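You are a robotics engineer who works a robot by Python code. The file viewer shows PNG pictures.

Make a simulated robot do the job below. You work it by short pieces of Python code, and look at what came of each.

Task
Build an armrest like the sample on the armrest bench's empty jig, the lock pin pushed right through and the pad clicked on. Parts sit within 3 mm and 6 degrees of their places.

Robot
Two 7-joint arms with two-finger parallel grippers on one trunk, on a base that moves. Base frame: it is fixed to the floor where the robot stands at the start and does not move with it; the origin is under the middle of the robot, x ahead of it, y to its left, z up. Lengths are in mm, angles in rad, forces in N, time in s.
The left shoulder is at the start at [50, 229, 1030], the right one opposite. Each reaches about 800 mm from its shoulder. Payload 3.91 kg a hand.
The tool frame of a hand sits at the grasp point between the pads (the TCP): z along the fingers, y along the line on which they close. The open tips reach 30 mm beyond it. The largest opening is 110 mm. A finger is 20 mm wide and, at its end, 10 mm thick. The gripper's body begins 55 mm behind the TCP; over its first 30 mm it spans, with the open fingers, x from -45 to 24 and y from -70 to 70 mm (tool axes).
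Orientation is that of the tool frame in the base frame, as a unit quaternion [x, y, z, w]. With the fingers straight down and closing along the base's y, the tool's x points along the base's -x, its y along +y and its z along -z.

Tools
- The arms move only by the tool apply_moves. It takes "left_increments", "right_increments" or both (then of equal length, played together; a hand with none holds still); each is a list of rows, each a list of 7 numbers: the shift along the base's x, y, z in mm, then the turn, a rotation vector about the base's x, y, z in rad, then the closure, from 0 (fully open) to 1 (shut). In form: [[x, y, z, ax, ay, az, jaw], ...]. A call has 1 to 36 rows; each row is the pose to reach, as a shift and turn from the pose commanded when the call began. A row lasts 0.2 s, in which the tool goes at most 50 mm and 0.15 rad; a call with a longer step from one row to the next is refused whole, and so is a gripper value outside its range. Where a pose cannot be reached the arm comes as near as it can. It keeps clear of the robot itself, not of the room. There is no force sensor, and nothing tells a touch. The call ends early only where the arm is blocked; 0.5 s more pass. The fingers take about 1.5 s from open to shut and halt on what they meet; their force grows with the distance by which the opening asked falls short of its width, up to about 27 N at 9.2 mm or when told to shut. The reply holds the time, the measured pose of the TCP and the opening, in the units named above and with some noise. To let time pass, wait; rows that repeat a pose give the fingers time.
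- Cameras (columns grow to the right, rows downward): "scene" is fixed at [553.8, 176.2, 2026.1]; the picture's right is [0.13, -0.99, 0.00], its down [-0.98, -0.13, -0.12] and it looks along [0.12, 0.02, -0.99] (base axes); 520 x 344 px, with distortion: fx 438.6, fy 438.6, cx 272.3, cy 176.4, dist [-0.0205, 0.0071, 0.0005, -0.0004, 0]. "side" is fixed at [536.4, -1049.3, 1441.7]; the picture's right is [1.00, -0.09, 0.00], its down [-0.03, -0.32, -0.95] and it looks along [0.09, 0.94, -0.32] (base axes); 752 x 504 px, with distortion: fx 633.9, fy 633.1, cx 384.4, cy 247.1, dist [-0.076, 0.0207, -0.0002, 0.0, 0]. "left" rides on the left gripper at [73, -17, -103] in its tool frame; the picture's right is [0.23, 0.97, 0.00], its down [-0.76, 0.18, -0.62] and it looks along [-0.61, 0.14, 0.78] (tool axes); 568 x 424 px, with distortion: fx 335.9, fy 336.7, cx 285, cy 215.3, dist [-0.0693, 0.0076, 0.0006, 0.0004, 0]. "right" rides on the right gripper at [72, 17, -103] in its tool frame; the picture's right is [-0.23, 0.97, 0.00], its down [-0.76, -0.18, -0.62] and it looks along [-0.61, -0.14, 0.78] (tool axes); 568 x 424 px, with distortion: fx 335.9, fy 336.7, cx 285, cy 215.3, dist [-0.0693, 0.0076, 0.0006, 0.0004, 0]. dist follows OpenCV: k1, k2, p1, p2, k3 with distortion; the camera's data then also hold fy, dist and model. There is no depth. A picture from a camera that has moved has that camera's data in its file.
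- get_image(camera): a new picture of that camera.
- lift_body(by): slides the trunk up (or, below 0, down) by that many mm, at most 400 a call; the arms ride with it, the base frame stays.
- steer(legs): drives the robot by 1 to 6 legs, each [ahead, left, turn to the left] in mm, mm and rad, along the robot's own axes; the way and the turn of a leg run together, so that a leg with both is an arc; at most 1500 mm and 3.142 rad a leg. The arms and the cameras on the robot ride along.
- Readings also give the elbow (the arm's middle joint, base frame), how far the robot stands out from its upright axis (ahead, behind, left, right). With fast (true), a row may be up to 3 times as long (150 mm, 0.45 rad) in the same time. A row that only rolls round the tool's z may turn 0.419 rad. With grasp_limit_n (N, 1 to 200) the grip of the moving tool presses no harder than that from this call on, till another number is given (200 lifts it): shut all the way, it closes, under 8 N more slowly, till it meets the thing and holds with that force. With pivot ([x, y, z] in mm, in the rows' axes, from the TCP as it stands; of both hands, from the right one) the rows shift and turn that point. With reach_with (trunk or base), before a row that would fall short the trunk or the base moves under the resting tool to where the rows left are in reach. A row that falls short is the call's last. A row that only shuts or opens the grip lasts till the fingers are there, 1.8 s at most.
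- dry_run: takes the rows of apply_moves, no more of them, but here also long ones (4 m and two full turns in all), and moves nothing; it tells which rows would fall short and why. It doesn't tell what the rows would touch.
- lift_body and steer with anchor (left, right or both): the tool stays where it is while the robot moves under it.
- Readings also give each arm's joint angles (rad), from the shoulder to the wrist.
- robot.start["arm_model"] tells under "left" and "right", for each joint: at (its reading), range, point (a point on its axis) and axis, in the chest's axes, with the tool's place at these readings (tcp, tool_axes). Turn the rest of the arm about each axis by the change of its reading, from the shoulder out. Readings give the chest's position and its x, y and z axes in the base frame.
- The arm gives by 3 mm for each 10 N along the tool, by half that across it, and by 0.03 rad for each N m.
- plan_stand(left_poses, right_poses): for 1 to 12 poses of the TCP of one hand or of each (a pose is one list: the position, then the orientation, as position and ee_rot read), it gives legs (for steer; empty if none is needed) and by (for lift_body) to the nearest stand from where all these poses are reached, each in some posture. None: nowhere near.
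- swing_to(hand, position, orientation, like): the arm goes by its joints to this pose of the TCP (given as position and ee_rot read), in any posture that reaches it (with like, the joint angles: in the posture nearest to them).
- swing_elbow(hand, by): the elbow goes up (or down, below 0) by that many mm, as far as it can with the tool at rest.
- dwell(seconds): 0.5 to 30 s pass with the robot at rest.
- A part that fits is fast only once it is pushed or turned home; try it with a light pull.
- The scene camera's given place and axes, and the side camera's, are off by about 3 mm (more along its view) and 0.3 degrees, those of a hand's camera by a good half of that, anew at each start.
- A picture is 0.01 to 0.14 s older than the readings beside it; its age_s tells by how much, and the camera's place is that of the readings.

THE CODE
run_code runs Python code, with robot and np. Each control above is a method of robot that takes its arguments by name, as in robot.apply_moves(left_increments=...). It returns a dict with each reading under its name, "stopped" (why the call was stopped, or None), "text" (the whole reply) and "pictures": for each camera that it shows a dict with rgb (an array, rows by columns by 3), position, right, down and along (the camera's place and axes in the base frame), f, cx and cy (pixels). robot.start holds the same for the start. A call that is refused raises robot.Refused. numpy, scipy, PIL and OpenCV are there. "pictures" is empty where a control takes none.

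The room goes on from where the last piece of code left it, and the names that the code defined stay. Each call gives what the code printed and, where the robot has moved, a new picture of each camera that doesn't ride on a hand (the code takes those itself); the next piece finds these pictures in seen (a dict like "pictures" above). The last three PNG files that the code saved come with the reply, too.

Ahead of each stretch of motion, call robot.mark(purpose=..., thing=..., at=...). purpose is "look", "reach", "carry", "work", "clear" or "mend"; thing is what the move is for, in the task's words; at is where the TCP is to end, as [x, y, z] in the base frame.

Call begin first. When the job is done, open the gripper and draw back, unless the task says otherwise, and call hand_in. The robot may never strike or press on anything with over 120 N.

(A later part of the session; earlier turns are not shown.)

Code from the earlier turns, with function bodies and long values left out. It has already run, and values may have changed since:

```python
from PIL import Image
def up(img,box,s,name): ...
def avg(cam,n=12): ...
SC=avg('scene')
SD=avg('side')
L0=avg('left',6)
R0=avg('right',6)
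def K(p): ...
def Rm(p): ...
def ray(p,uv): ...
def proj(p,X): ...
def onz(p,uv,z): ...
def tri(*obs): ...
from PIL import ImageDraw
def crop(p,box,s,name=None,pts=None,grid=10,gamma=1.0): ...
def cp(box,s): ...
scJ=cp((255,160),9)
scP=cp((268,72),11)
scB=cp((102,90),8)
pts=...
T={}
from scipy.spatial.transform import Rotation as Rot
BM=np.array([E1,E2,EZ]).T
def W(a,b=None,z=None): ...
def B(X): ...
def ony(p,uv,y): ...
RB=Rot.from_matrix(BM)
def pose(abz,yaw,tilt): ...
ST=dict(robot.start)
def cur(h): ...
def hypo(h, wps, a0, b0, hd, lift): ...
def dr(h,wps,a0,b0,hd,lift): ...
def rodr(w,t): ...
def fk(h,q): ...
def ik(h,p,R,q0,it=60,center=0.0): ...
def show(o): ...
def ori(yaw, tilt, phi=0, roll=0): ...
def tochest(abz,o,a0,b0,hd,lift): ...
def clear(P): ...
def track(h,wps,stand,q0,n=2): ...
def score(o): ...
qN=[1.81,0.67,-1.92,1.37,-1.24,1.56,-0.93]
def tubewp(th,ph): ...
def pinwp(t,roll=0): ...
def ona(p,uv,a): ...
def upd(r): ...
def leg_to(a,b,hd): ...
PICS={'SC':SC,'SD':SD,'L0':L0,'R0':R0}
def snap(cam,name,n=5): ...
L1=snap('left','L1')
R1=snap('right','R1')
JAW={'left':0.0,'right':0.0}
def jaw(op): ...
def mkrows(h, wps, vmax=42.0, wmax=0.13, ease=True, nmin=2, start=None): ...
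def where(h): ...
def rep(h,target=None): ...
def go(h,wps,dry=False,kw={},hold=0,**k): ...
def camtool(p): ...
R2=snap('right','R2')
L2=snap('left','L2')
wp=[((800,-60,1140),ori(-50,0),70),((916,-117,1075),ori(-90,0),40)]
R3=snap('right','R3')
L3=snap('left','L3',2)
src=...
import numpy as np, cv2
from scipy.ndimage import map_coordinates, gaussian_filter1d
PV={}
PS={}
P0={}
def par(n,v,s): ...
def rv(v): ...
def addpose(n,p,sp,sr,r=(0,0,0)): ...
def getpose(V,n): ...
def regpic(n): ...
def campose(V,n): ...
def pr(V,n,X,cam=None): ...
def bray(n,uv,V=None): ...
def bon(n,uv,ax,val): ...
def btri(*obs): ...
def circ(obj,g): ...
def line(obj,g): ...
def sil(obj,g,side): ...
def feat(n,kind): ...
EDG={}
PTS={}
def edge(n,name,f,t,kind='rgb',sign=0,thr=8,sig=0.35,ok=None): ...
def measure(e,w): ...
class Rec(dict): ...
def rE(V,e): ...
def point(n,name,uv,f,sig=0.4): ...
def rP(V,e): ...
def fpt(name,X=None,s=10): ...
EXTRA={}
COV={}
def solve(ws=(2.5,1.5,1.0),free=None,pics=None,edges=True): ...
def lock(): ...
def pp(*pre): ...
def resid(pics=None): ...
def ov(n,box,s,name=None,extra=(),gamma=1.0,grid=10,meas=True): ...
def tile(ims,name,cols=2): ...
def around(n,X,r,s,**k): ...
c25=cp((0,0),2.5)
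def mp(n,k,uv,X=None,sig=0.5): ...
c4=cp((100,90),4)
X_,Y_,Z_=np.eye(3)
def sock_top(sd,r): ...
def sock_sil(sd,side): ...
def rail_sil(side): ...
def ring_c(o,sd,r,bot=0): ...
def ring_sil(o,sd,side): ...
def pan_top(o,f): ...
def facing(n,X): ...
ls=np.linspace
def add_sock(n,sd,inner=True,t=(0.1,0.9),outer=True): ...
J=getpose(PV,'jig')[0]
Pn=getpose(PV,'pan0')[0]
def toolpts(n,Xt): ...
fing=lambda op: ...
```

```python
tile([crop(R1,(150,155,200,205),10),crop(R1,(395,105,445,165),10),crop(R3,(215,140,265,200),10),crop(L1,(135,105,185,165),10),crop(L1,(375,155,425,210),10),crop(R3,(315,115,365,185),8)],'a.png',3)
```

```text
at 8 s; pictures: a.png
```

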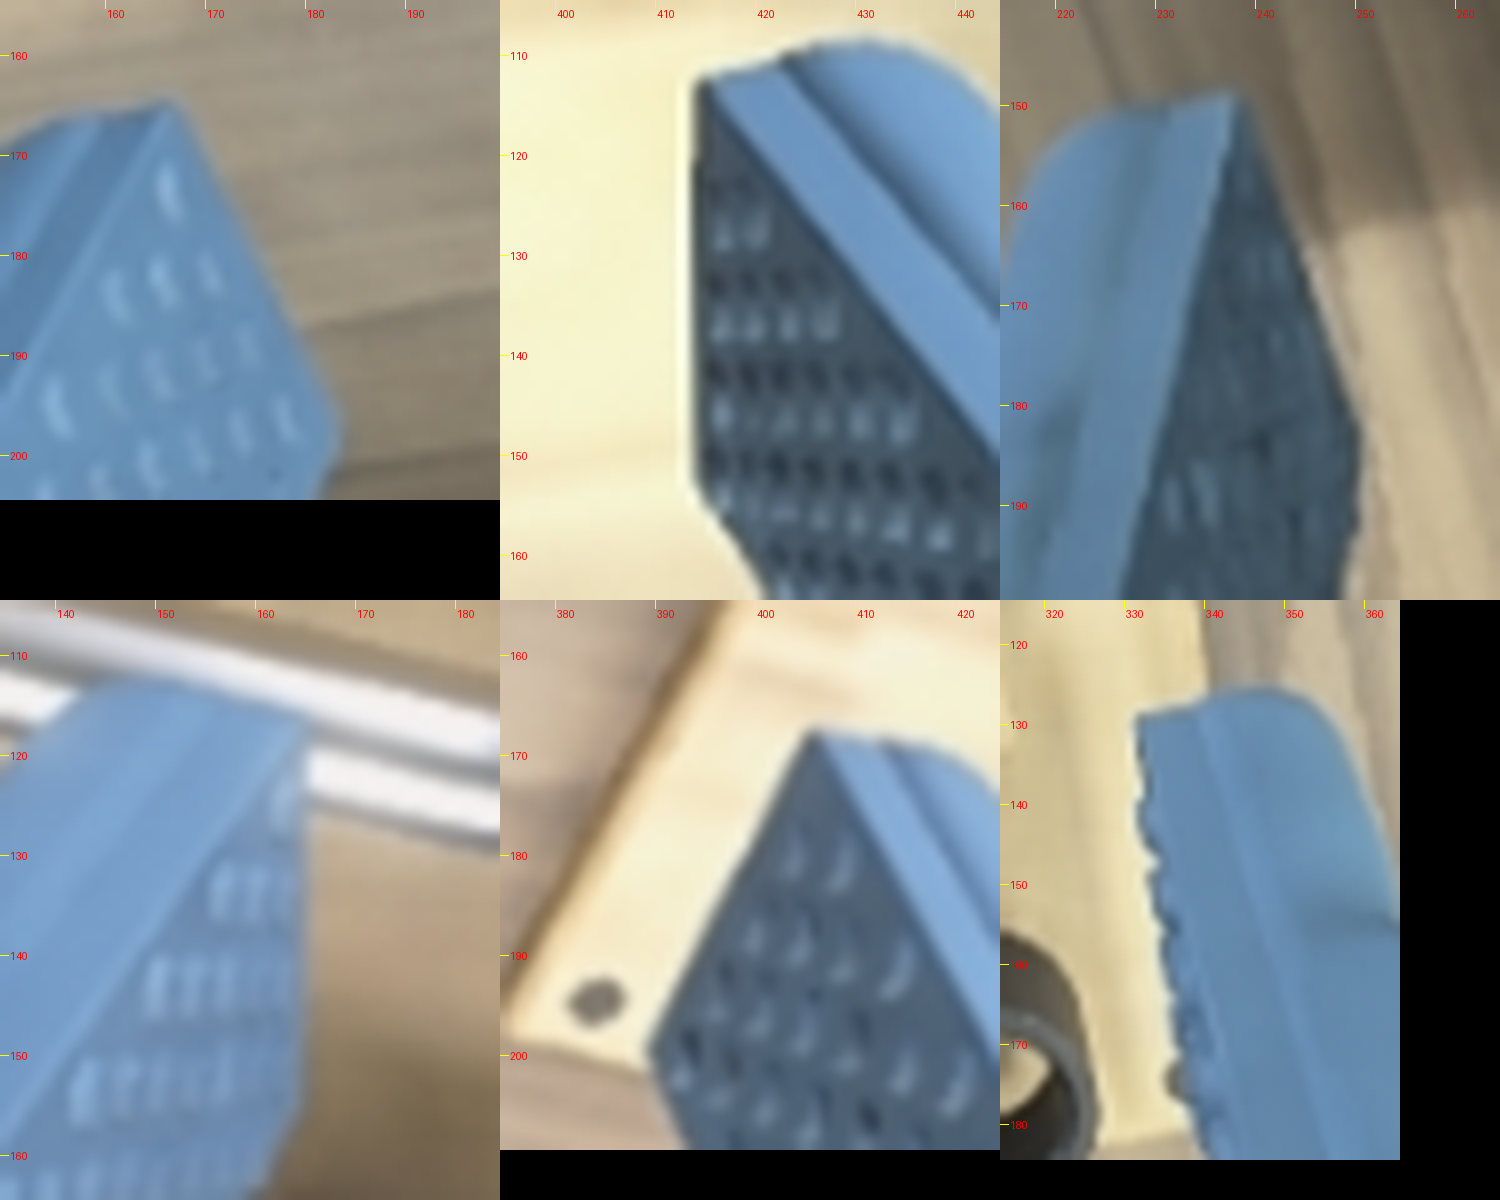

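```python
def pp(*pre):
    for x in pre:
        o=[]
        for k in PV:
            if k.startswith(x):
                m=57.296 if k[-3:] in('.rx','.ry','.rz') else 1
                sd=np.sqrt(COV['C'][COV['ix'][k],COV['ix'][k]]) if k in COV.get('ix',{}) else 0
                o.append('%s=%.2f(%.2f)'%(k,PV[k]*m,sd*m))
        print(' '.join(o))
def orth(M):
    U,_,Vt=np.linalg.svd(np.array(M,float));return U@Vt
MR={'right':orth([[-0.228,0.9737,0],[-0.761,-0.178,-0.623],[-0.607,-0.142,0.782]]).T,'left':orth([[0.228,0.9737,0],[-0.761,0.178,-0.623],[-0.607,0.142,0.782]]).T}
addpose('Mright',(72,17,-103),0.3,0.002);addpose('Mleft',(73,-17,-103),0.3,0.002)
def toolpose(V,n):
    p=PICS[n];h=p['cam'];t2,R2=getpose(V,n);o=p['ob']+t2;Rc=R2@p['Rb'].T
    m,dR=getpose(V,'M'+h);Rt=Rc@(dR@MR[h]).T
    return o-Rt@m,Rt
def addtcp(n):
    p=PICS[n];x=B(p['tcp']);R=(RB.inv()*Rot.from_quat(p['rot'])).as_matrix()
    def f(V):
        t,Rt=toolpose(V,n);return np.r_[(t-x)/0.8,cv2.Rodrigues(Rt@R.T)[0].ravel()/0.0014]
    EXTRA['tcp'+n]=f
for n,h in (('L0','left'),('R0','right')):
    PICS[n]['tcp']=np.array(robot.start[h+'_position']);PICS[n]['rot']=np.array(robot.start[h+'_ee_rot'])
for n in PICS:
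    if n[0] in 'LR': addtcp(n)
par('f.w',10,0.5);par('f.z',30,0.5);par('f.d',0.3,0.5)
def fcorner(n,sx,sy,op,uv):
    def f(V):
        t,R=toolpose(V,n);return t+R@np.array([sx*V['f.w'],sy*(op/2+V['f.d']),V['f.z']])
    point(n,'f%d%d'%(sx,sy),uv,f,0.5)
fcorner('R1',1,-1,110,(167.0,164.2));fcorner('R1',-1,-1,110,(184.1,198.2));fcorner('R1',1,1,110,(413.8,112.3));fcorner('R1',-1,1,110,(413.9,153.3))
fcorner('R3',1,-1,39.9,(238.3,148.3));fcorner('R3',-1,-1,39.9,(250.7,183.5));fcorner('R3',1,1,39.9,(331.1,128.9))
fcorner('L1',1,-1,110,(165.2,116.0));fcorner('L1',-1,-1,110,(164.8,154.3));fcorner('L1',1,1,110,(405.0,167.2));fcorner('L1',-1,1,110,(389.0,199.3))
for k in list(EDG):
    if k[0] in('R1','R2','R3','SD') and k[1].startswith('so'): del EDG[k]
solve(ws=(1.5,1.0));pp('scene','side','right','left','Mright','Mleft','jig','pan0','g.','f.')
for k,e in PTS.items():
    if k[1][0]=='f': print(k,rP(PV,e)*e['sig'],end=' ')
def showtool(n,o=None):
    t,R=toolpose(PV,n);print('\ntool',n,t,'' if o is None else np.degrees((Rot.from_matrix(R)*o.inv()).as_rotvec()))
showtool('R3',ori(-90,0))
```

```text
scene.x=-1.56(2.23) scene.rx=-0.02(0.11) scene.y=3.05(2.18) scene.ry=-0.31(0.11) scene.z=-1.79(1.59) scene.rz=0.20(0.09)
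side.x=-0.35(1.79) side.rx=-0.02(0.10) side.y=0.69(2.27) side.ry=-0.17(0.08) side.z=4.83(2.22) side.rz=-0.09(0.12)
right.x=-1.31(0.37) right.rx=-0.13(0.07) right.y=0.36(0.44) right.ry=-0.21(0.08) right.z=-0.89(0.66) right.rz=-0.29(0.07)
left.x=-1.10(0.55) left.rx=-0.08(0.14) left.y=0.36(0.57) left.ry=-0.05(0.15) left.z=-4.34(0.68) left.rz=-0.03(0.10)
Mright.x=72.12(0.25) Mright.rx=-0.03(0.04) Mright.y=17.11(0.25) Mright.ry=0.02(0.04) Mright.z=-103.25(0.26) Mright.rz=-0.03(0.04)
Mleft.x=73.03(0.26) Mleft.rx=-0.08(0.04) Mleft.y=-16.74(0.26) Mleft.ry=-0.05(0.04) Mleft.z=-103.23(0.26) Mleft.rz=-0.05(0.04)
jig.x=664.54(0.44) jig.rx=0.00(0.03) jig.y=-110.68(0.39) jig.ry=0.00(0.03) jig.z=965.98(0.80) jig.rz=-0.02(0.08)
pan0.x=913.51(0.51) pan0.rx=-0.01(0.12) pan0.y=-110.73(0.53) pan0.ry=-0.07(0.25) pan0.z=891.07(0.97) pan0.rz=0.06(0.10)
g.sp=239.60(0.37) g.ro=12.37(0.05) g.ri=10.51(0.07) g.railz=-69.66(0.27) g.railr=10.67(0.06) g.holez=-18.00(0.00) g.holer=3.60(0.00) g.Ro=16.73(0.15) g.Ri=12.49(0.23) g.Rh=19.82(0.43) g.pt=4.07(0.12) g.ptop=105.21(0.53) g.pw=104.00(0.00) g.poff=-0.03(0.45)
f.w=9.65(0.09) f.z=30.15(0.46) f.d=0.57(0.18)
('R1', 'f1-1') [-0.19  0.03] ('R1', 'f-1-1') [-0.54 -0.83] ('R1', 'f11') [ 0.11 -0.01] ('R1', 'f-11') [ 0.08 -0.59] ('R3', 'f1-1') [0.57 0.13] ('R3', 'f-1-1') [0.54 0.46] ('R3', 'f11') [-0.44  0.18] ('L1', 'f1-1') [ 0.12 -0.38] ('L1', 'f-1-1') [-0.31  0.42] ('L1', 'f11') [ 0.4  -0.05] ('L1', 'f-11') [-0.26  0.01] 
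tool R3 [ 916.26 -116.23 1077.68] [-0.13  0.21  0.13]
at 8 s; pictures: none, as the robot has not moved
```

```python
EST={}
def setest(h,n):
    t,R=toolpose(PV,n);EST[h]=(W(t),RB*Rot.from_matrix(R))
def go(h,wps,dry=False,kw={},hold=0,grip=None,**k):
    st=EST.get(h) or cur(h)
    rows=mkrows(h,wps,start=st,**k); rows+= [rows[-1]]*hold
    if grip is not None: rows.append(rows[-1][:6]+[grip])
    if dry: print(len(rows),robot.dry_run(**{h+'_increments':rows})['text']); return
    r=upd(robot.apply_moves(**{h+'_increments':rows},**kw)); JAW[h]=rows[-1][6]
    EST[h]=(W(wps[-1][0]),RB*wps[-1][1]) if not r.get('stopped') else None
    rep(h,wps[-1]); return r
def shot(cam,name,n=5):
    p=snap(cam,name,n);regpic(name)
    if cam in('left','right'): addtcp(name)
    return p
setest('right','R3')
robot.mark(purpose='reach',thing='side panel',at=[float(x) for x in W(913.5,-110.7,994)])
go('right',[((913.5,-110.7,1040),ori(-90,0),28),((913.5,-110.7,994),ori(-90,0),20,25)],grip=1.0)
R4=shot('right','R4');SD4=shot('side','SD4');SC4=shot('scene','SC4')
crop(R4,(0,0,568,300),2.5,'a.png',grid=50);crop(SD4,(470,190,590,385),6,'b.png')
```

```text
right abz [ 912.51 -111.06  993.7 ] open 3.7 q [ 1.83  0.37 -1.96  0.92 -1.2   1.49 -1.03] | dp [-0.99 -0.36 -0.3 ] drot(deg) [ 0.23 -0.1  -0.17] chest [ 292.04   59.1  1129.1 ]
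at 10 s; pictures: scene, side, a.png, b.png
```

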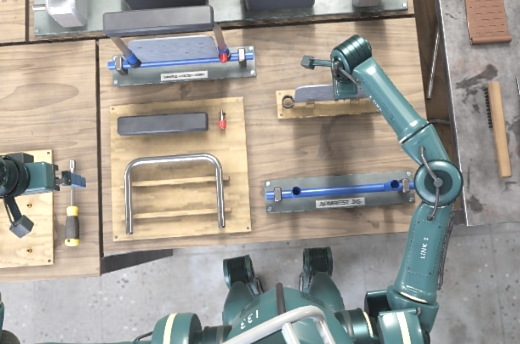

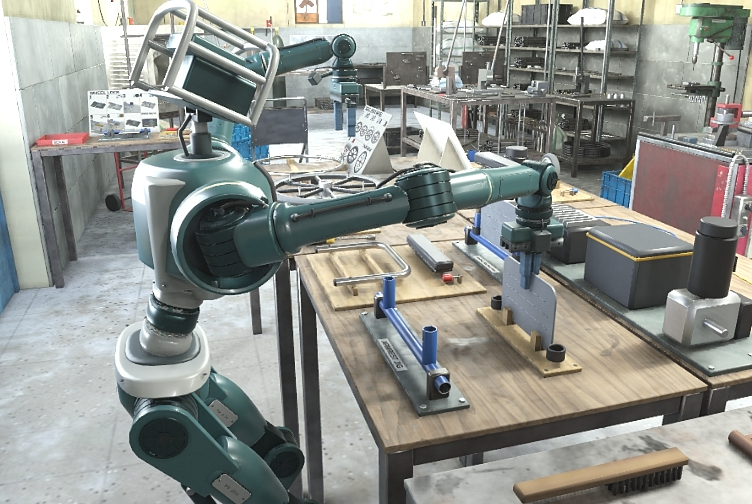

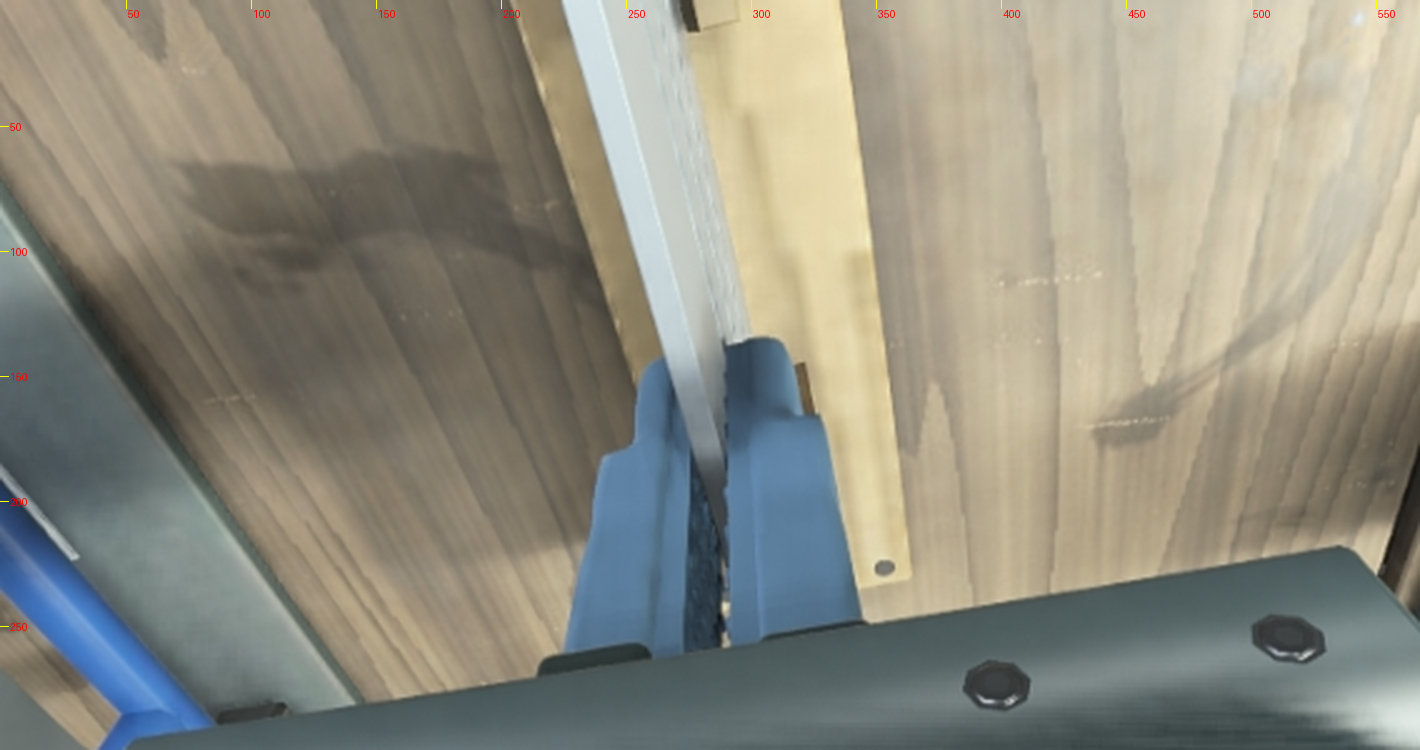

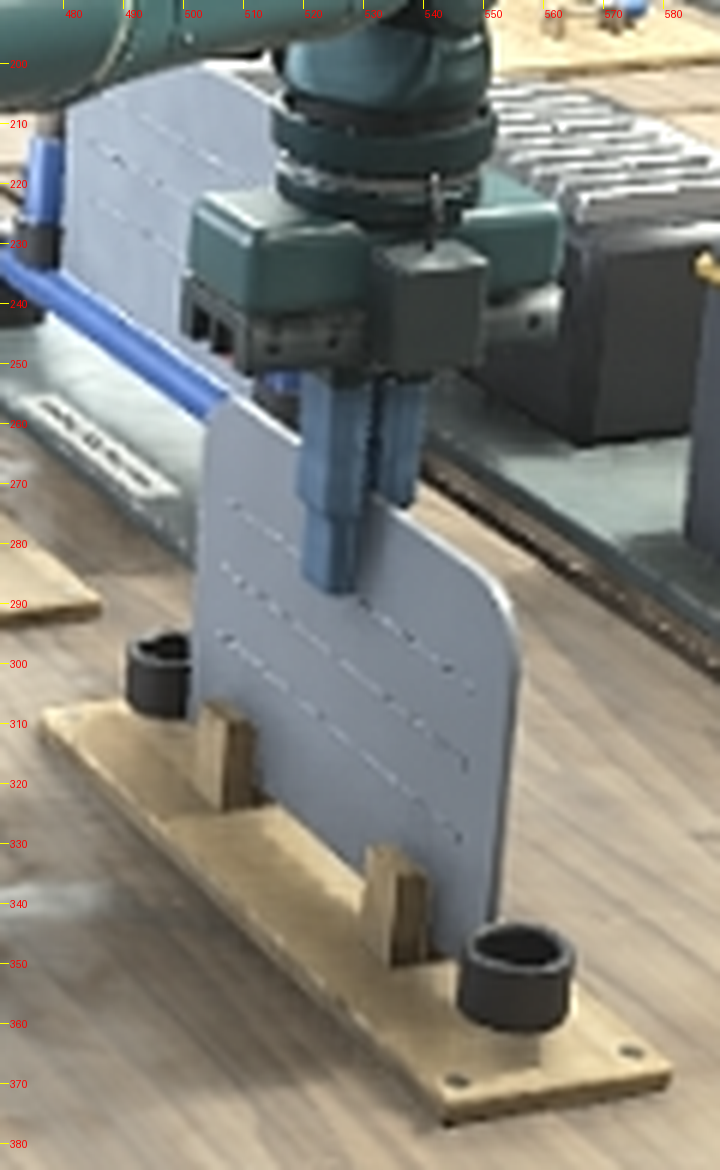

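```python
robot.mark(purpose='carry',thing='side panel',at=[float(x) for x in W(664.5,-110.7,1096)])
O=ori(-90,0)
wp=[((913.5,-110.7,1035),O,None,25),((905,-110.7,1075),O),((800,-110.7,1115),O),((690,-110.7,1115),O),((664.8,-110.7,1097),O,None,25)]
go('right',wp,dry=True)
go('right',wp)
R5=shot('right','R5');SD5=shot('side','SD5');SC5=shot('scene','SC5')
crop(R5,(0,0,568,300),2.5,'a.png',grid=50);crop(SD5,(360,200,480,385),6,'b.png');crop(SC5,(255,140,430,222),8,'c.png')
```

```text
12 every row is in reach
right abz [ 663.48 -109.45 1095.8 ] open 3.8 q [ 2.29  0.85 -1.88  2.04 -1.05  1.59 -0.4 ] | dp [-1.32  1.25 -1.2 ] drot(deg) [ 0.23 -0.1  -0.17] chest [ 292.1    59.91 1130.9 ]
at 13 s; pictures: scene, side, a.png, b.png, c.png
```

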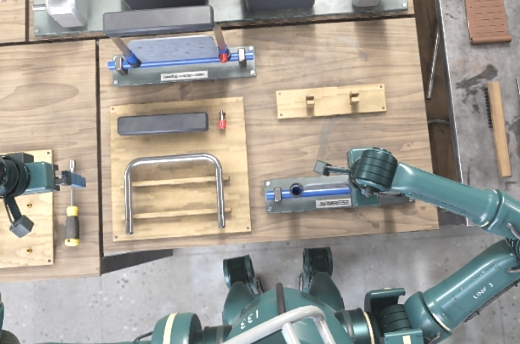

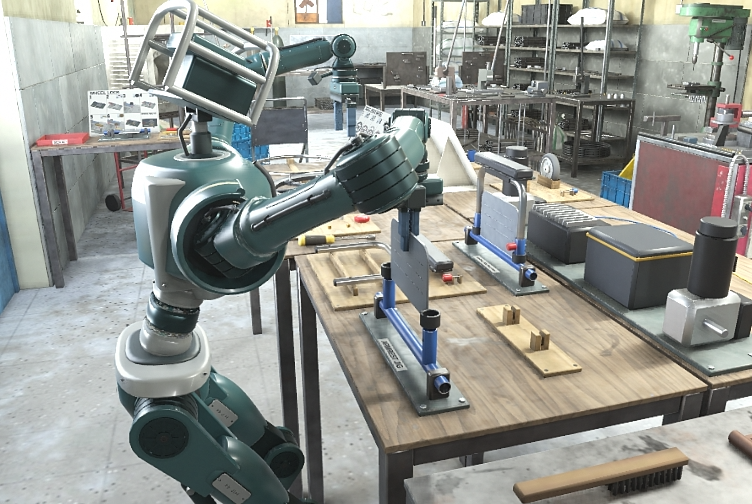

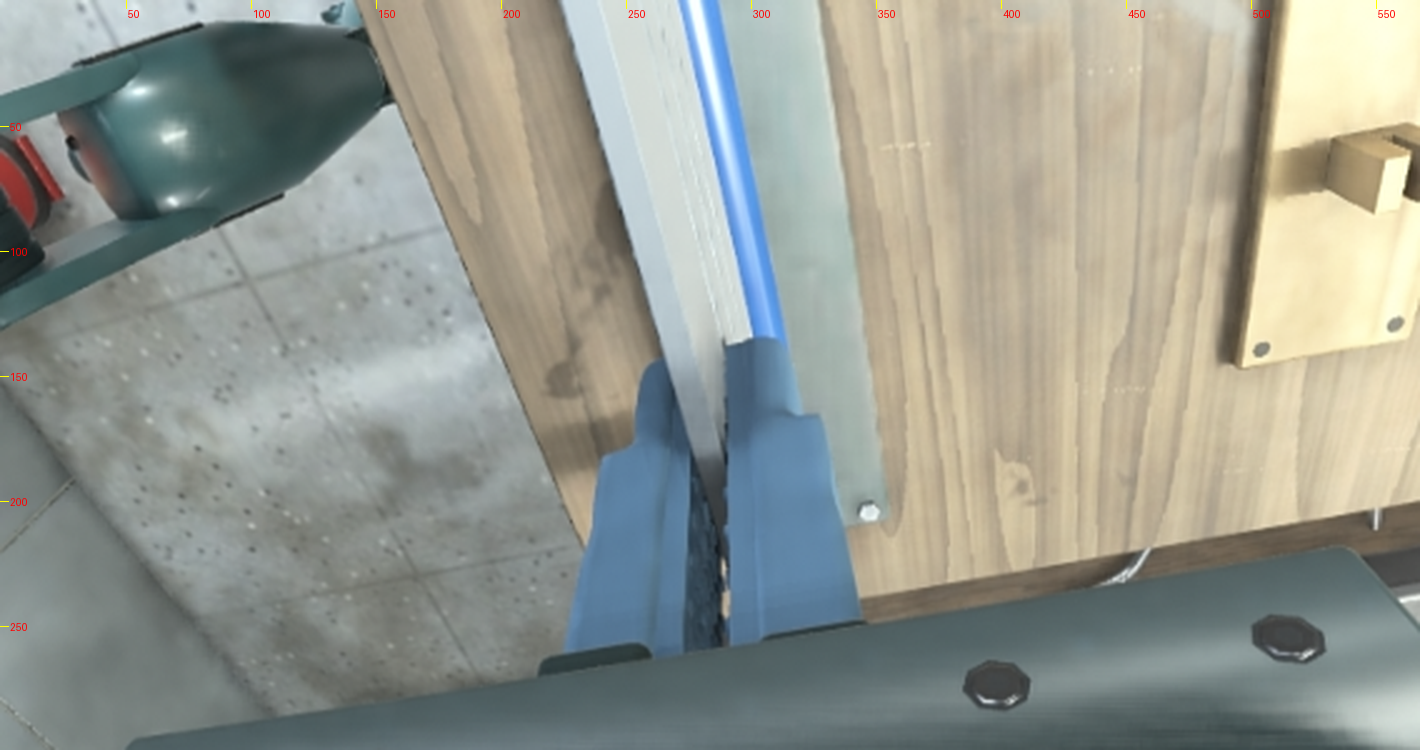

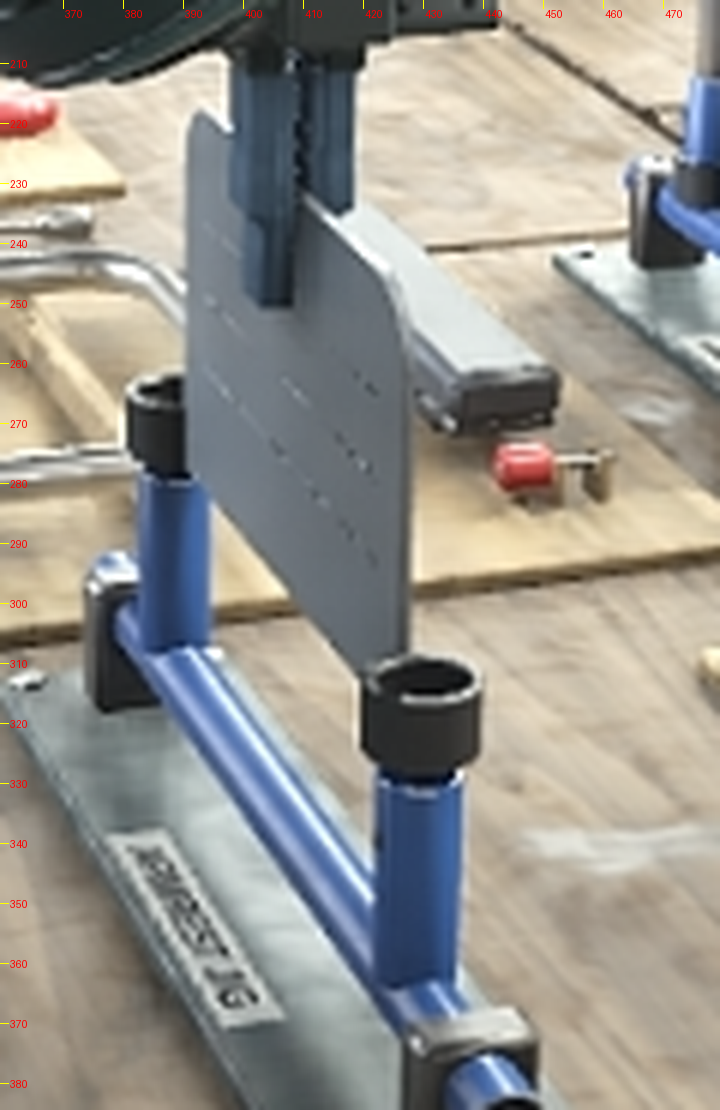

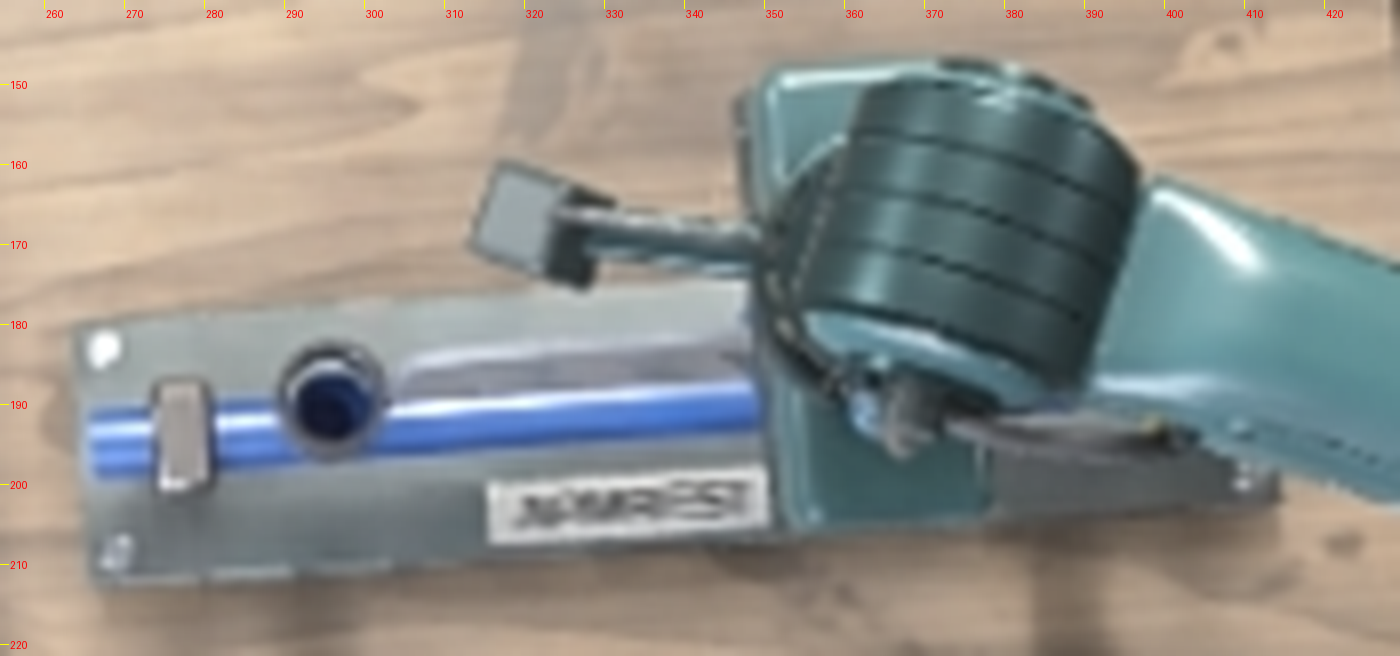

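```python
lock()
addpose('pan1',(664.0,-110.2,993),3,(0.008,0.008,0.008))
mp('R4','standFR',c25(884,568));mp('R5','standNR',c25(1261,349));mp('R5','standFR',c25(1395,324));mp('R5','boltFR',c25(869,511))
edge('R5','rail',rail_sil(1),ls(0.2,1,24),'blue',ok=lambda u,v:v<128)
edge('R5','rail2',rail_sil(-1),ls(0.2,1,24),'blue',ok=lambda u,v:(v<128)&(u>285))
solve(ws=(2.5,1.5),free=['R4','R5'])
addpose('pan4',(913.5,-110.7,891),1,(0.002,0.008,0.005))
for n,o in (('R4','pan4'),('R5','pan1')):
    edge(n,'ptopN',pan_top(o,-1),ls(0.55,1,20),ok=lambda u,v:v<135);edge(n,'ptopF',pan_top(o,1),ls(0.55,1,20),thr=2,ok=lambda u,v:v<135)
for n,o in (('SD4','pan4'),('SD5','pan1')):
    for sd in(-1,1): edge(n,'rings%d'%sd,ring_sil(o,-1,sd),ls(.15,.85,6),'lum')
    edge(n,'ringsL',ring_sil(o,1,1),ls(.15,.85,6),'lum')
    edge(n,'ringoR',ring_c(o,-1,'Ro'),ls(0,60,5),'lum');edge(n,'ringoL',ring_c(o,1,'Ro'),ls(100,170,5),'lum')
edge('SD4','ringbR',ring_c('pan4',-1,'Ro',1),ls(-170,-40,10),'lum')
edge('SC5','ringo',ring_c('pan1',1,'Ro'),ls(-50,110,12),'rgb');edge('SC5','ringb',ring_c('pan1',1,'Ro',1),ls(140,220,6),'rgb')
edge('SC4','ringo',ring_c('pan4',1,'Ro'),ls(-50,110,12),'lum')
def rigid(n1,o1,n2,o2,sp=0.4,sr=0.003):
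    def f(V):
        t1,R1_=toolpose(V,n1);t2,R2_=toolpose(V,n2);p1,Q1=getpose(V,o1);p2,Q2=getpose(V,o2)
        return np.r_[(R1_.T@(p1-t1)-R2_.T@(p2-t2))/sp,cv2.Rodrigues((R1_.T@Q1)@(R2_.T@Q2).T)[0].ravel()/sr]
    EXTRA['rig'+n1+n2]=f
rigid('R4','pan4','R5','pan1')
solve(ws=(2.5,1.5,1.0));pp('jig','pan0','pan4','pan1','g.');resid(['R4','R5','SD4','SD5','SC4','SC5']);showtool('R4',O);showtool('R5',O)
p,R=getpose(PV,'pan1');j,Rj=getpose(PV,'jig')
for sd in(1,-1): print(sd,p+R@[0,sd*120,-20]-(j+Rj@[0,sd*120,0]))
tile([around('SD5',j+[0,120,10],22,10),around('SD5',j+[0,-120,10],22,10),around('SC5',j+[0,120,10],14,16),ov('R5',(200,0,360,160),2.8)],'a.png',2)
```

```text
jig.x=664.22(0.33) jig.rx=0.00(0.03) jig.y=-110.29(0.33) jig.ry=0.00(0.03) jig.z=965.98(0.64) jig.rz=-0.05(0.07)
pan0.x=913.34(0.40) pan0.rx=0.05(0.12) pan0.y=-110.54(0.44) pan0.ry=-0.06(0.21) pan0.z=890.79(0.70) pan0.rz=0.03(0.10)
pan4.x=912.28(0.40) pan4.rx=-0.15(0.09) pan4.y=-110.81(0.53) pan4.ry=-0.05(0.23) pan4.z=890.36(0.65) pan4.rz=-0.14(0.09)
pan1.x=664.56(0.37) pan1.rx=-0.18(0.13) pan1.y=-109.65(0.56) pan1.ry=-0.11(0.22) pan1.z=992.35(0.69) pan1.rz=-0.11(0.09)
g.sp=239.56(0.33) g.ro=12.37(0.05) g.ri=10.52(0.07) g.railz=-69.77(0.26) g.railr=10.67(0.06) g.holez=-18.00(0.00) g.holer=3.60(0.00) g.Ro=16.80(0.09) g.Ri=12.60(0.22) g.Rh=19.72(0.32) g.pt=3.98(0.05) g.ptop=105.53(0.45) g.pw=104.00(0.00) g.poff=-0.11(0.38)
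R5/rail n16/24 m0.03 s0.06; R4/ptopN n11/20 m0.25 s0.10; R4/ptopF n11/20 m-0.23 s0.07; R5/ptopN n11/20 m-0.31 s0.17; R5/ptopF n11/20 m0.31 s0.22; SD4/rings-1 n6/6 m0.08 s0.20; SD4/rings1 n5/6 m-0.14 s0.06; SD4/ringsL n6/6 m0.22 s0.11; SD4/ringoR n4/5 m-0.16 s0.06; SD4/ringoL n5/5 m-0.16 s0.60; SD5/rings-1 n6/6 m-0.03 s0.16; SD5/rings1 n6/6 m0.02 s0.04; SD5/ringsL n6/6 m0.17 s0.04; SD5/ringoR n5/5 m-0.02 s0.34; SD5/ringoL n4/5 m-0.09 s0.53; SD4/ringbR n10/10 m0.04 s0.11; SC5/ringo n11/12 m-0.15 s0.14; SC5/ringb n4/6 m-0.49 s0.17; SC4/ringo n12/12 m0.20 s0.25; R4/standFR [0.22 0.  ]; R5/standNR [0.14 0.05]; R5/standFR [0.09 0.29]; R5/boltFR [0.   0.25]; 

tool R4 [ 912.52 -110.99  994.38] [ 0.23 -0.09 -0.21]

tool R5 [ 664.94 -109.71 1096.7 ] [ 0.21 -0.11 -0.22]
1 [0.5  0.58 5.99]
-1 [0.25 0.59 6.74]
at 13 s; pictures: a.png
```

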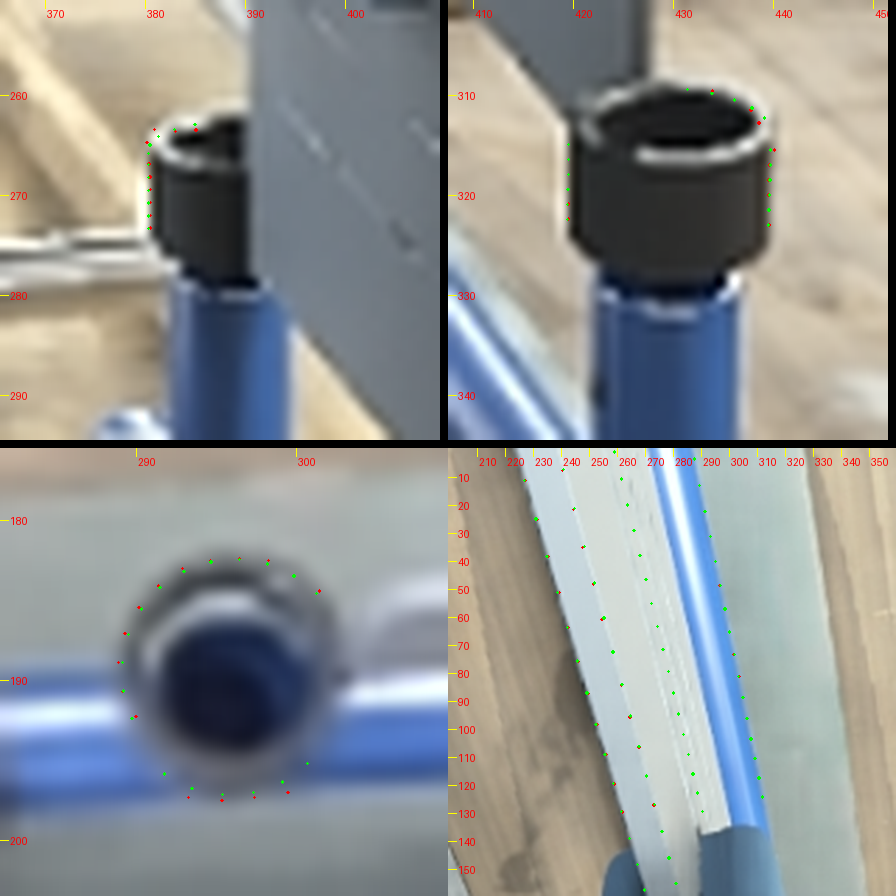

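```python
setest('right','R5'); t5,Rt5=toolpose(PV,'R5'); O5=Rot.from_rotvec([0.002,0.001,0.001])*Rot.from_matrix(Rt5)
tg=t5+[-0.3,-0.8,0]
robot.mark(purpose='carry',thing='side panel',at=[float(x) for x in W(tg[0],tg[1],1031)])
go('right',[((tg[0],tg[1],1093),O5,None,5),((tg[0],tg[1],1081),O5,None,6)],ease=False)
SD6=shot('side','SD6')
tile([crop(SD6,(370,255,450,370),6),crop(SD6,(495,225,560,305),8)],'a.png')
```

```text
right abz [ 664.24 -111.24 1081.3 ] open 3.8 q [ 2.27  0.87 -1.89  2.07 -1.08  1.56 -0.39] | dp [-0.39 -0.73  0.3 ] drot(deg) [ 0.09  0.09 -0.  ] chest [ 292.08   59.81 1130.9 ]
at 14 s; pictures: scene, side, a.png
```

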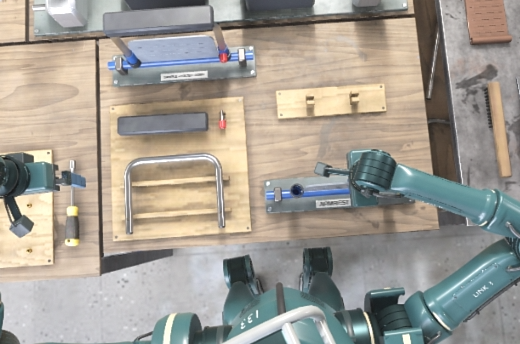

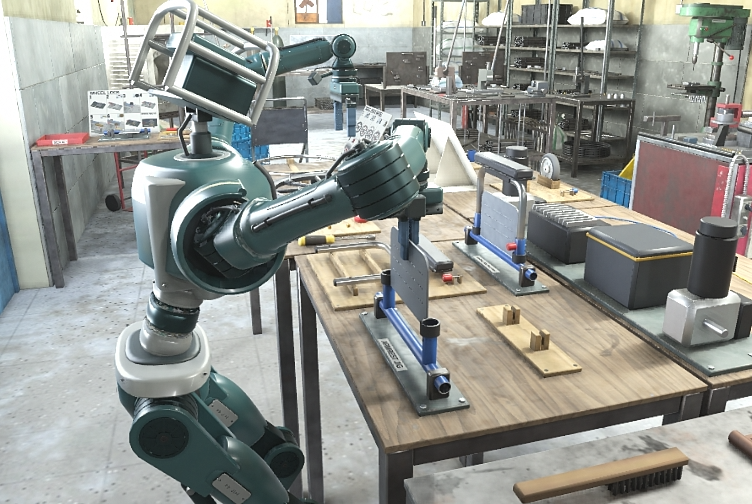

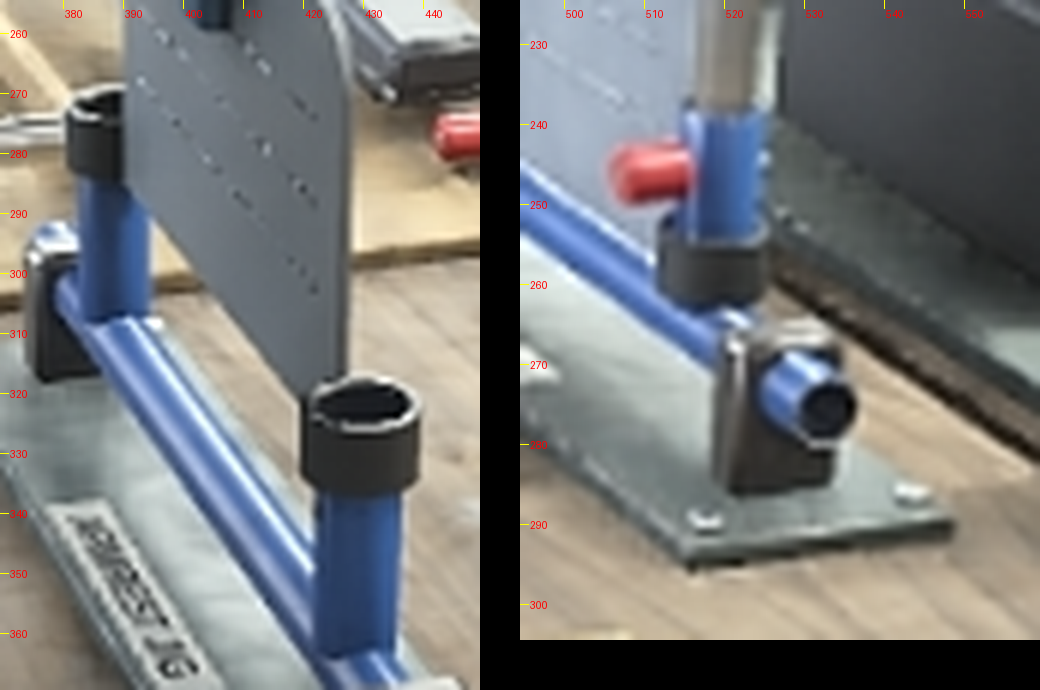

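```python
go('right',[((tg[0],tg[1],1040),O5,None,15),((tg[0],tg[1],1030),O5,None,6)])
SD7=shot('side','SD7');R7=shot('right','R7')
addpose('pan2',(664.3,-110.3,927),3,(0.008,0.008,0.008));addpose('panS',(1042,287.5,927),(4,0.5,4),(0.002,0.002,0.002))
for n,o in (('SD7','pan2'),('SD7','panS')):
    for sd in(-1,1): edge(n,o+'rings%d'%sd,ring_sil(o,-1,sd),ls(.15,.85,6),'lum')
    edge(n,o+'ringb',ring_c(o,-1,'Ro',1),ls(-165,-40,12),'lum')
    edge(n,o+'ptopF',pan_top(o,1),ls(0,0.4,12))
solve(ws=(3,1.5,1),free=['pan2','panS'],pics=['SD7']);pp('pan2','panS')
tile([ov('SD7',(370,245,460,390),6),ov('SD7',(465,185,560,305),7)],'a.png')
```

```text
right abz [ 664.5  -109.96 1031.9 ] open 3.8 q [ 2.19  0.89 -1.96  2.14 -1.19  1.45 -0.36] | dp [-0.14  0.54  1.9 ] drot(deg) [0.25 0.08 0.09] chest [ 292.02   60.02 1130.6 ]
pan2.x=664.04(1.18) pan2.rx=0.03(0.40) pan2.y=-110.69(2.35) pan2.ry=-0.12(0.31) pan2.z=926.04(1.47) pan2.rz=-0.02(0.38)
panS.x=1042.09(0.48) panS.rx=0.04(0.11) panS.y=287.46(0.50) panS.ry=0.02(0.11) panS.z=927.03(0.41) panS.rz=-0.02(0.11)
at 16 s; pictures: scene, side, a.png
```

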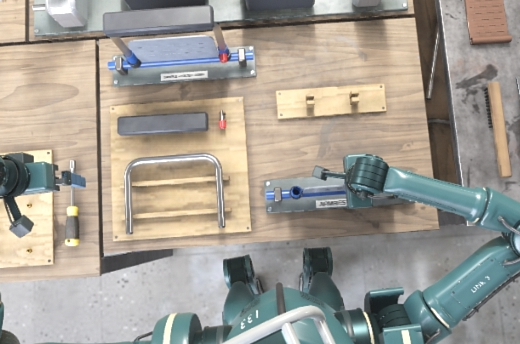

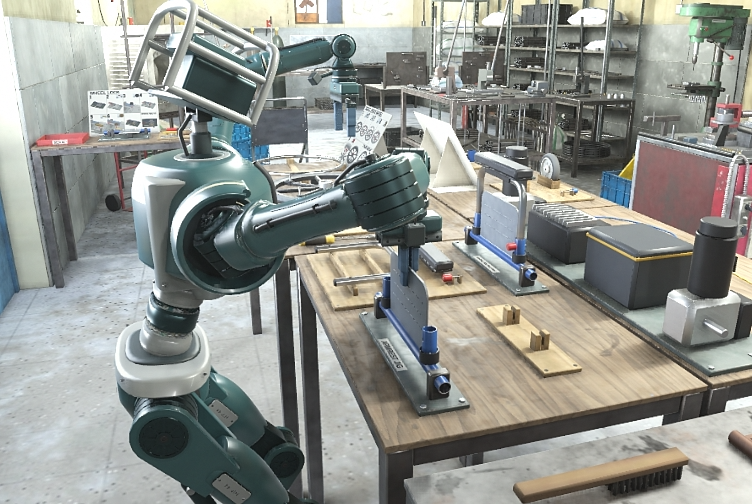

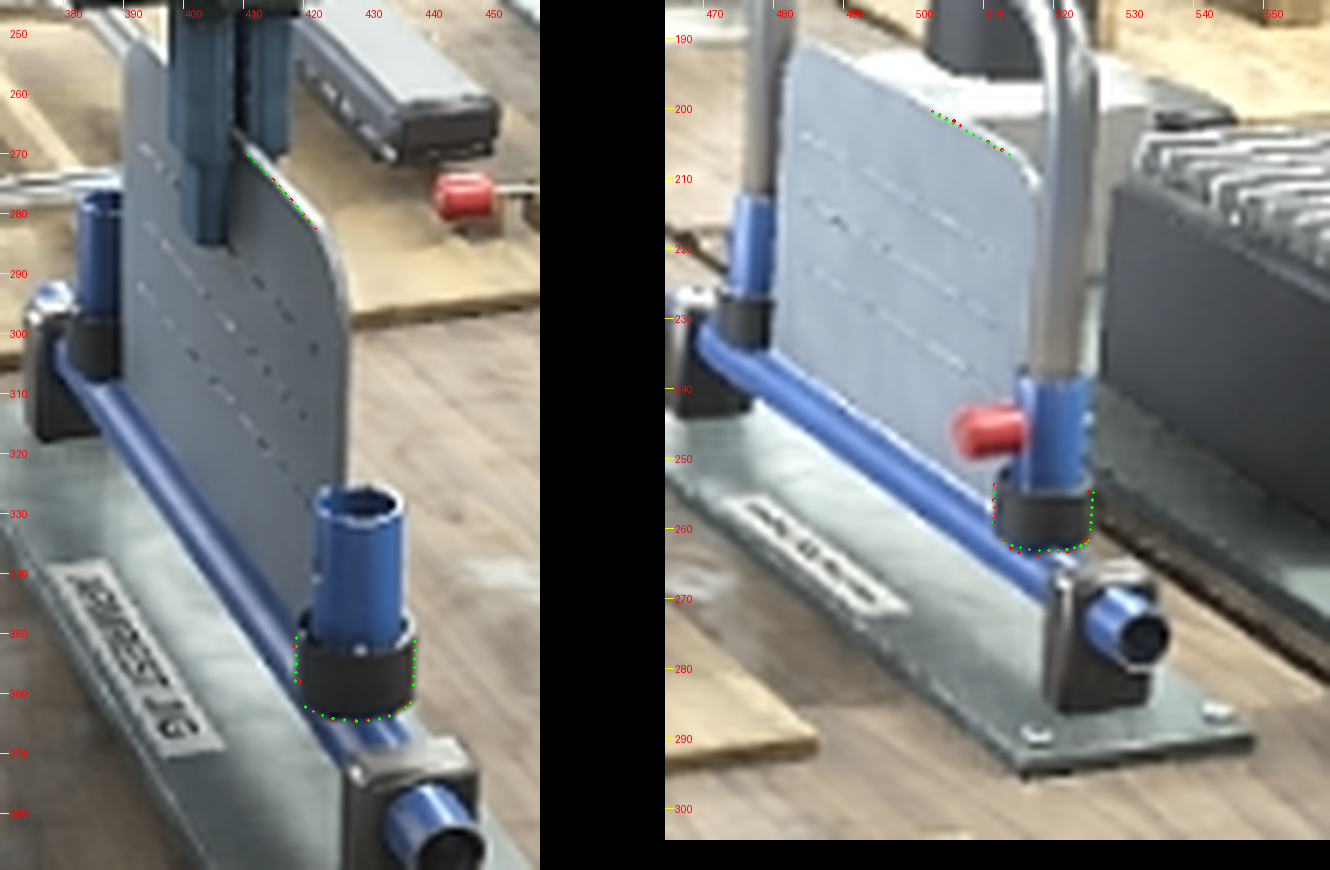

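```python
robot.mark(purpose='clear',thing='side panel',at=[float(x) for x in W(640,-330,1115)])
wp=[((tg[0],tg[1],1085),O5,40,30),((655,-200,1115),ori(-85,0),50),((640,-330,1115),ori(-75,0),50)]
rows=mkrows('right',wp,start=EST['right'])
rows=[[0,0,0,0,0,0,jaw(30)]]+[r[:6]+[min(r[6],jaw(30))] for r in rows]
print(robot.dry_run(right_increments=rows)['text'])
r=upd(robot.apply_moves(right_increments=rows));JAW['right']=rows[-1][6];EST['right']=None;rep('right',wp[-1])
print(ST['stands out'],ST['right_elbow'])
```

```text
every row is in reach
right abz [ 639.27 -330.56 1118.4 ] open 50.4 q [ 2.48  1.45 -1.95  1.96 -1.25  2.02 -1.22] | dp [-0.73 -0.56  3.4 ] drot(deg) [-0.09  0.24  0.2 ] chest [ 291.37   59.34 1132.8 ]
[461.0, 295.0, 525.0, 596.0] [490.9, -378.2, 1173.6]
at 20 s; pictures: scene, side
```

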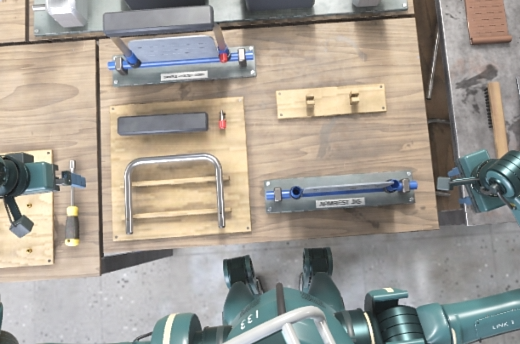

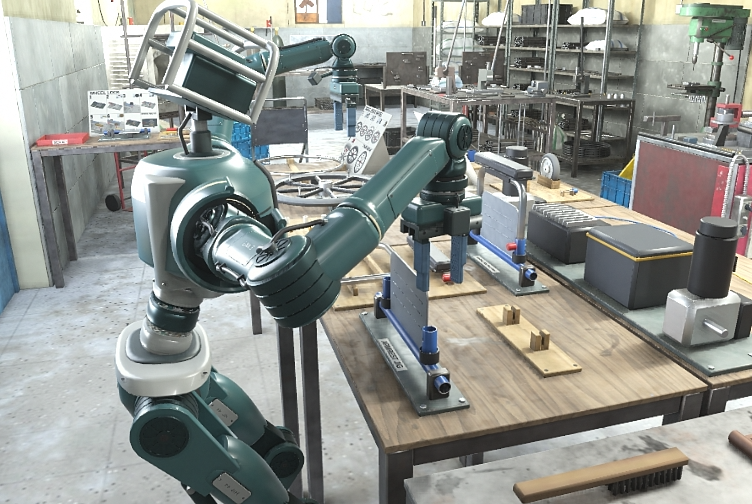

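```python
def tubewp(th,ph): return [((778,322,1040),(90,-th,ph)),((778,322,896),(90,-th,ph)),((770,322,1000),(90,20-th,ph)),((730,150,1160),(90,65-th,ph)),((664,-110,1180),(90,90-th,ph)),((657,-110,1093),(90,90-th,ph))]
padwp=[((874,343,980),(90,0)),((874,343,903),(90,0)),((780,150,1180),(90,0)),((664,-110,1180),(90,0)),((664,-110,1130),(90,0))]
def pinwp(t,roll=0): return [((820,188,960),(0,t)),((852,188,893),(0,t)),((680,120,1020),(0,t)),((580,-60,1000),(0,t,0,roll)),((590,-230,965),(0,t,0,roll)),((628,-230,965),(0,t,0,roll))]
for stand in ((220,20,-20,100),(210,10,-20,100),(200,10,-25,100),(215,0,-15,100),(200,30,-25,100)):
    print(stand,'pad',score(track('left',padwp,stand,qN)),'pinL',score(track('left',pinwp(35),stand,qN)),'tube',[(th,score(track('left',tubewp(th,0),stand,qN))) for th in (0,10,20)])
stand=(210,10,-20,100)
qa=np.array(ST['left_joint angles'])
o=track('left',tubewp(0,0),stand,qN);show(o)
def chest2b(x,stand): return Rot.from_rotvec([0,0,np.radians(stand[2])]).apply(x)+[stand[0],stand[1],1029.6+stand[3]]
for qb in (o[0][0],o[0][0]+np.array([0,0,0,0,np.pi,-2*o[0][0][5],np.pi])):
    print(qb)
    for s in ls(0,1,7):
        x,R,P,A=fk('left',qa+(qb-qa)*s);print('   tcp',chest2b(x,stand).round(),'wr',chest2b(P[5],stand).round(),'el',chest2b(P[3],stand).round())
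```

```text
(220, 20, -20, 100) pad (0, 0.19, 209) pinL (0, 0.08, 53) tube [(0, (0, 0.08, 66)), (10, (0, 0.16, 69)), (20, (0, 0.09, 77))]
(210, 10, -20, 100) pad (0, 0.18, 215) pinL (0, 0.1, 59) tube [(0, (0, 0.1, 72)), (10, (0, 0.16, 74)), (20, (0, 0.08, 83))]
(200, 10, -25, 100) pad (0, 0.14, 229) pinL (0, 0.07, 65) tube [(0, (0, 0.07, 80)), (10, (0, 0.1, 82)), (20, (0, 0.03, 92))]
(215, 0, -15, 100) pad (0, 0.21, 201) pinL (0, 0.15, 52) tube [(0, (0, 0.14, 61)), (10, (0, 0.21, 64)), (20, (0, 0.11, 72))]
(200, 30, -25, 100) pad (0, 0.16, 224) pinL (0, 0.09, 73) tube [(0, (0, 0.09, 86)), (10, (0, 0.12, 90)), (20, (0, 0.05, 99))]
   [ 2.09  1.33 -1.89  1.53 -1.46  1.76 -1.03] err 0 mg 0.24 elb [135. 525.  41.] wr [427. 487. 100.]
   [ 1.65  1.36 -1.81  1.57 -1.55  1.42 -1.02] err 0 mg 0.59 elb [133. 528.   2.] wr [427. 487. -44.]
   [ 1.73  1.57 -1.57  1.89 -1.74  1.45 -0.9 ] err 0 mg 0.56 elb [ 71. 539.   3.] wr [358. 462.  49.]
   [ 1.97  1.25 -1.52  2.41 -2.3   1.63 -0.18] err 0 mg 0.10 elb [156. 517.  46.] wr [279. 251. 111.]
   [ 2.47 -0.   -2.13  2.05 -2.18  1.75  0.73] err 0 mg 0.25 elb [251. 211. 236.] wr [289. -22.  50.]
   [ 2.32 -0.16 -2.26  2.07 -2.21  1.82  0.98] err 0 mg 0.19 elb [281. 164. 198.] wr [283. -25. -37.]
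[ 2.09  1.33 -1.89  1.53 -1.46  1.76 -1.03]
   tcp [ 743.  256. 1215.] wr [ 742.  257. 1405.] el [ 487.  394. 1327.]
   tcp [ 835.  440. 1262.] wr [ 706.  391. 1392.] el [ 428.  453. 1297.]
   tcp [ 862.  545. 1309.] wr [ 685.  479. 1330.] el [ 398.  492. 1240.]
   tcp [ 880.  489. 1299.] wr [ 695.  502. 1254.] el [ 404.  507. 1180.]
   tcp [ 869.  335. 1214.] wr [ 730.  465. 1204.] el [ 439.  501. 1140.]
   tcp [ 815.  249. 1086.] wr [ 764.  394. 1198.] el [ 483.  481. 1137.]
   tcp [ 778.  322. 1040.] wr [ 778.  322. 1230.] el [ 516.  457. 1171.]
[ 2.09  1.33 -1.89  1.53  1.69 -1.76  2.12]
   tcp [ 743.  256. 1215.] wr [ 742.  257. 1405.] el [ 487.  394. 1327.]
   tcp [ 717.  380. 1203.] wr [ 706.  391. 1392.] el [ 428.  453. 1297.]
   tcp [ 695.  449. 1143.] wr [ 685.  479. 1330.] el [ 398.  492. 1240.]
   tcp [ 697.  453. 1070.] wr [ 695.  502. 1254.] el [ 404.  507. 1180.]
   tcp [ 720.  412. 1021.] wr [ 730.  465. 1204.] el [ 439.  501. 1140.]
   tcp [ 751.  357. 1012.] wr [ 764.  394. 1198.] el [ 483.  481. 1137.]
   tcp [ 778.  322. 1040.] wr [ 778.  322. 1230.] el [ 516.  457. 1171.]
at 20 s; pictures: none, as the robot has not moved
```

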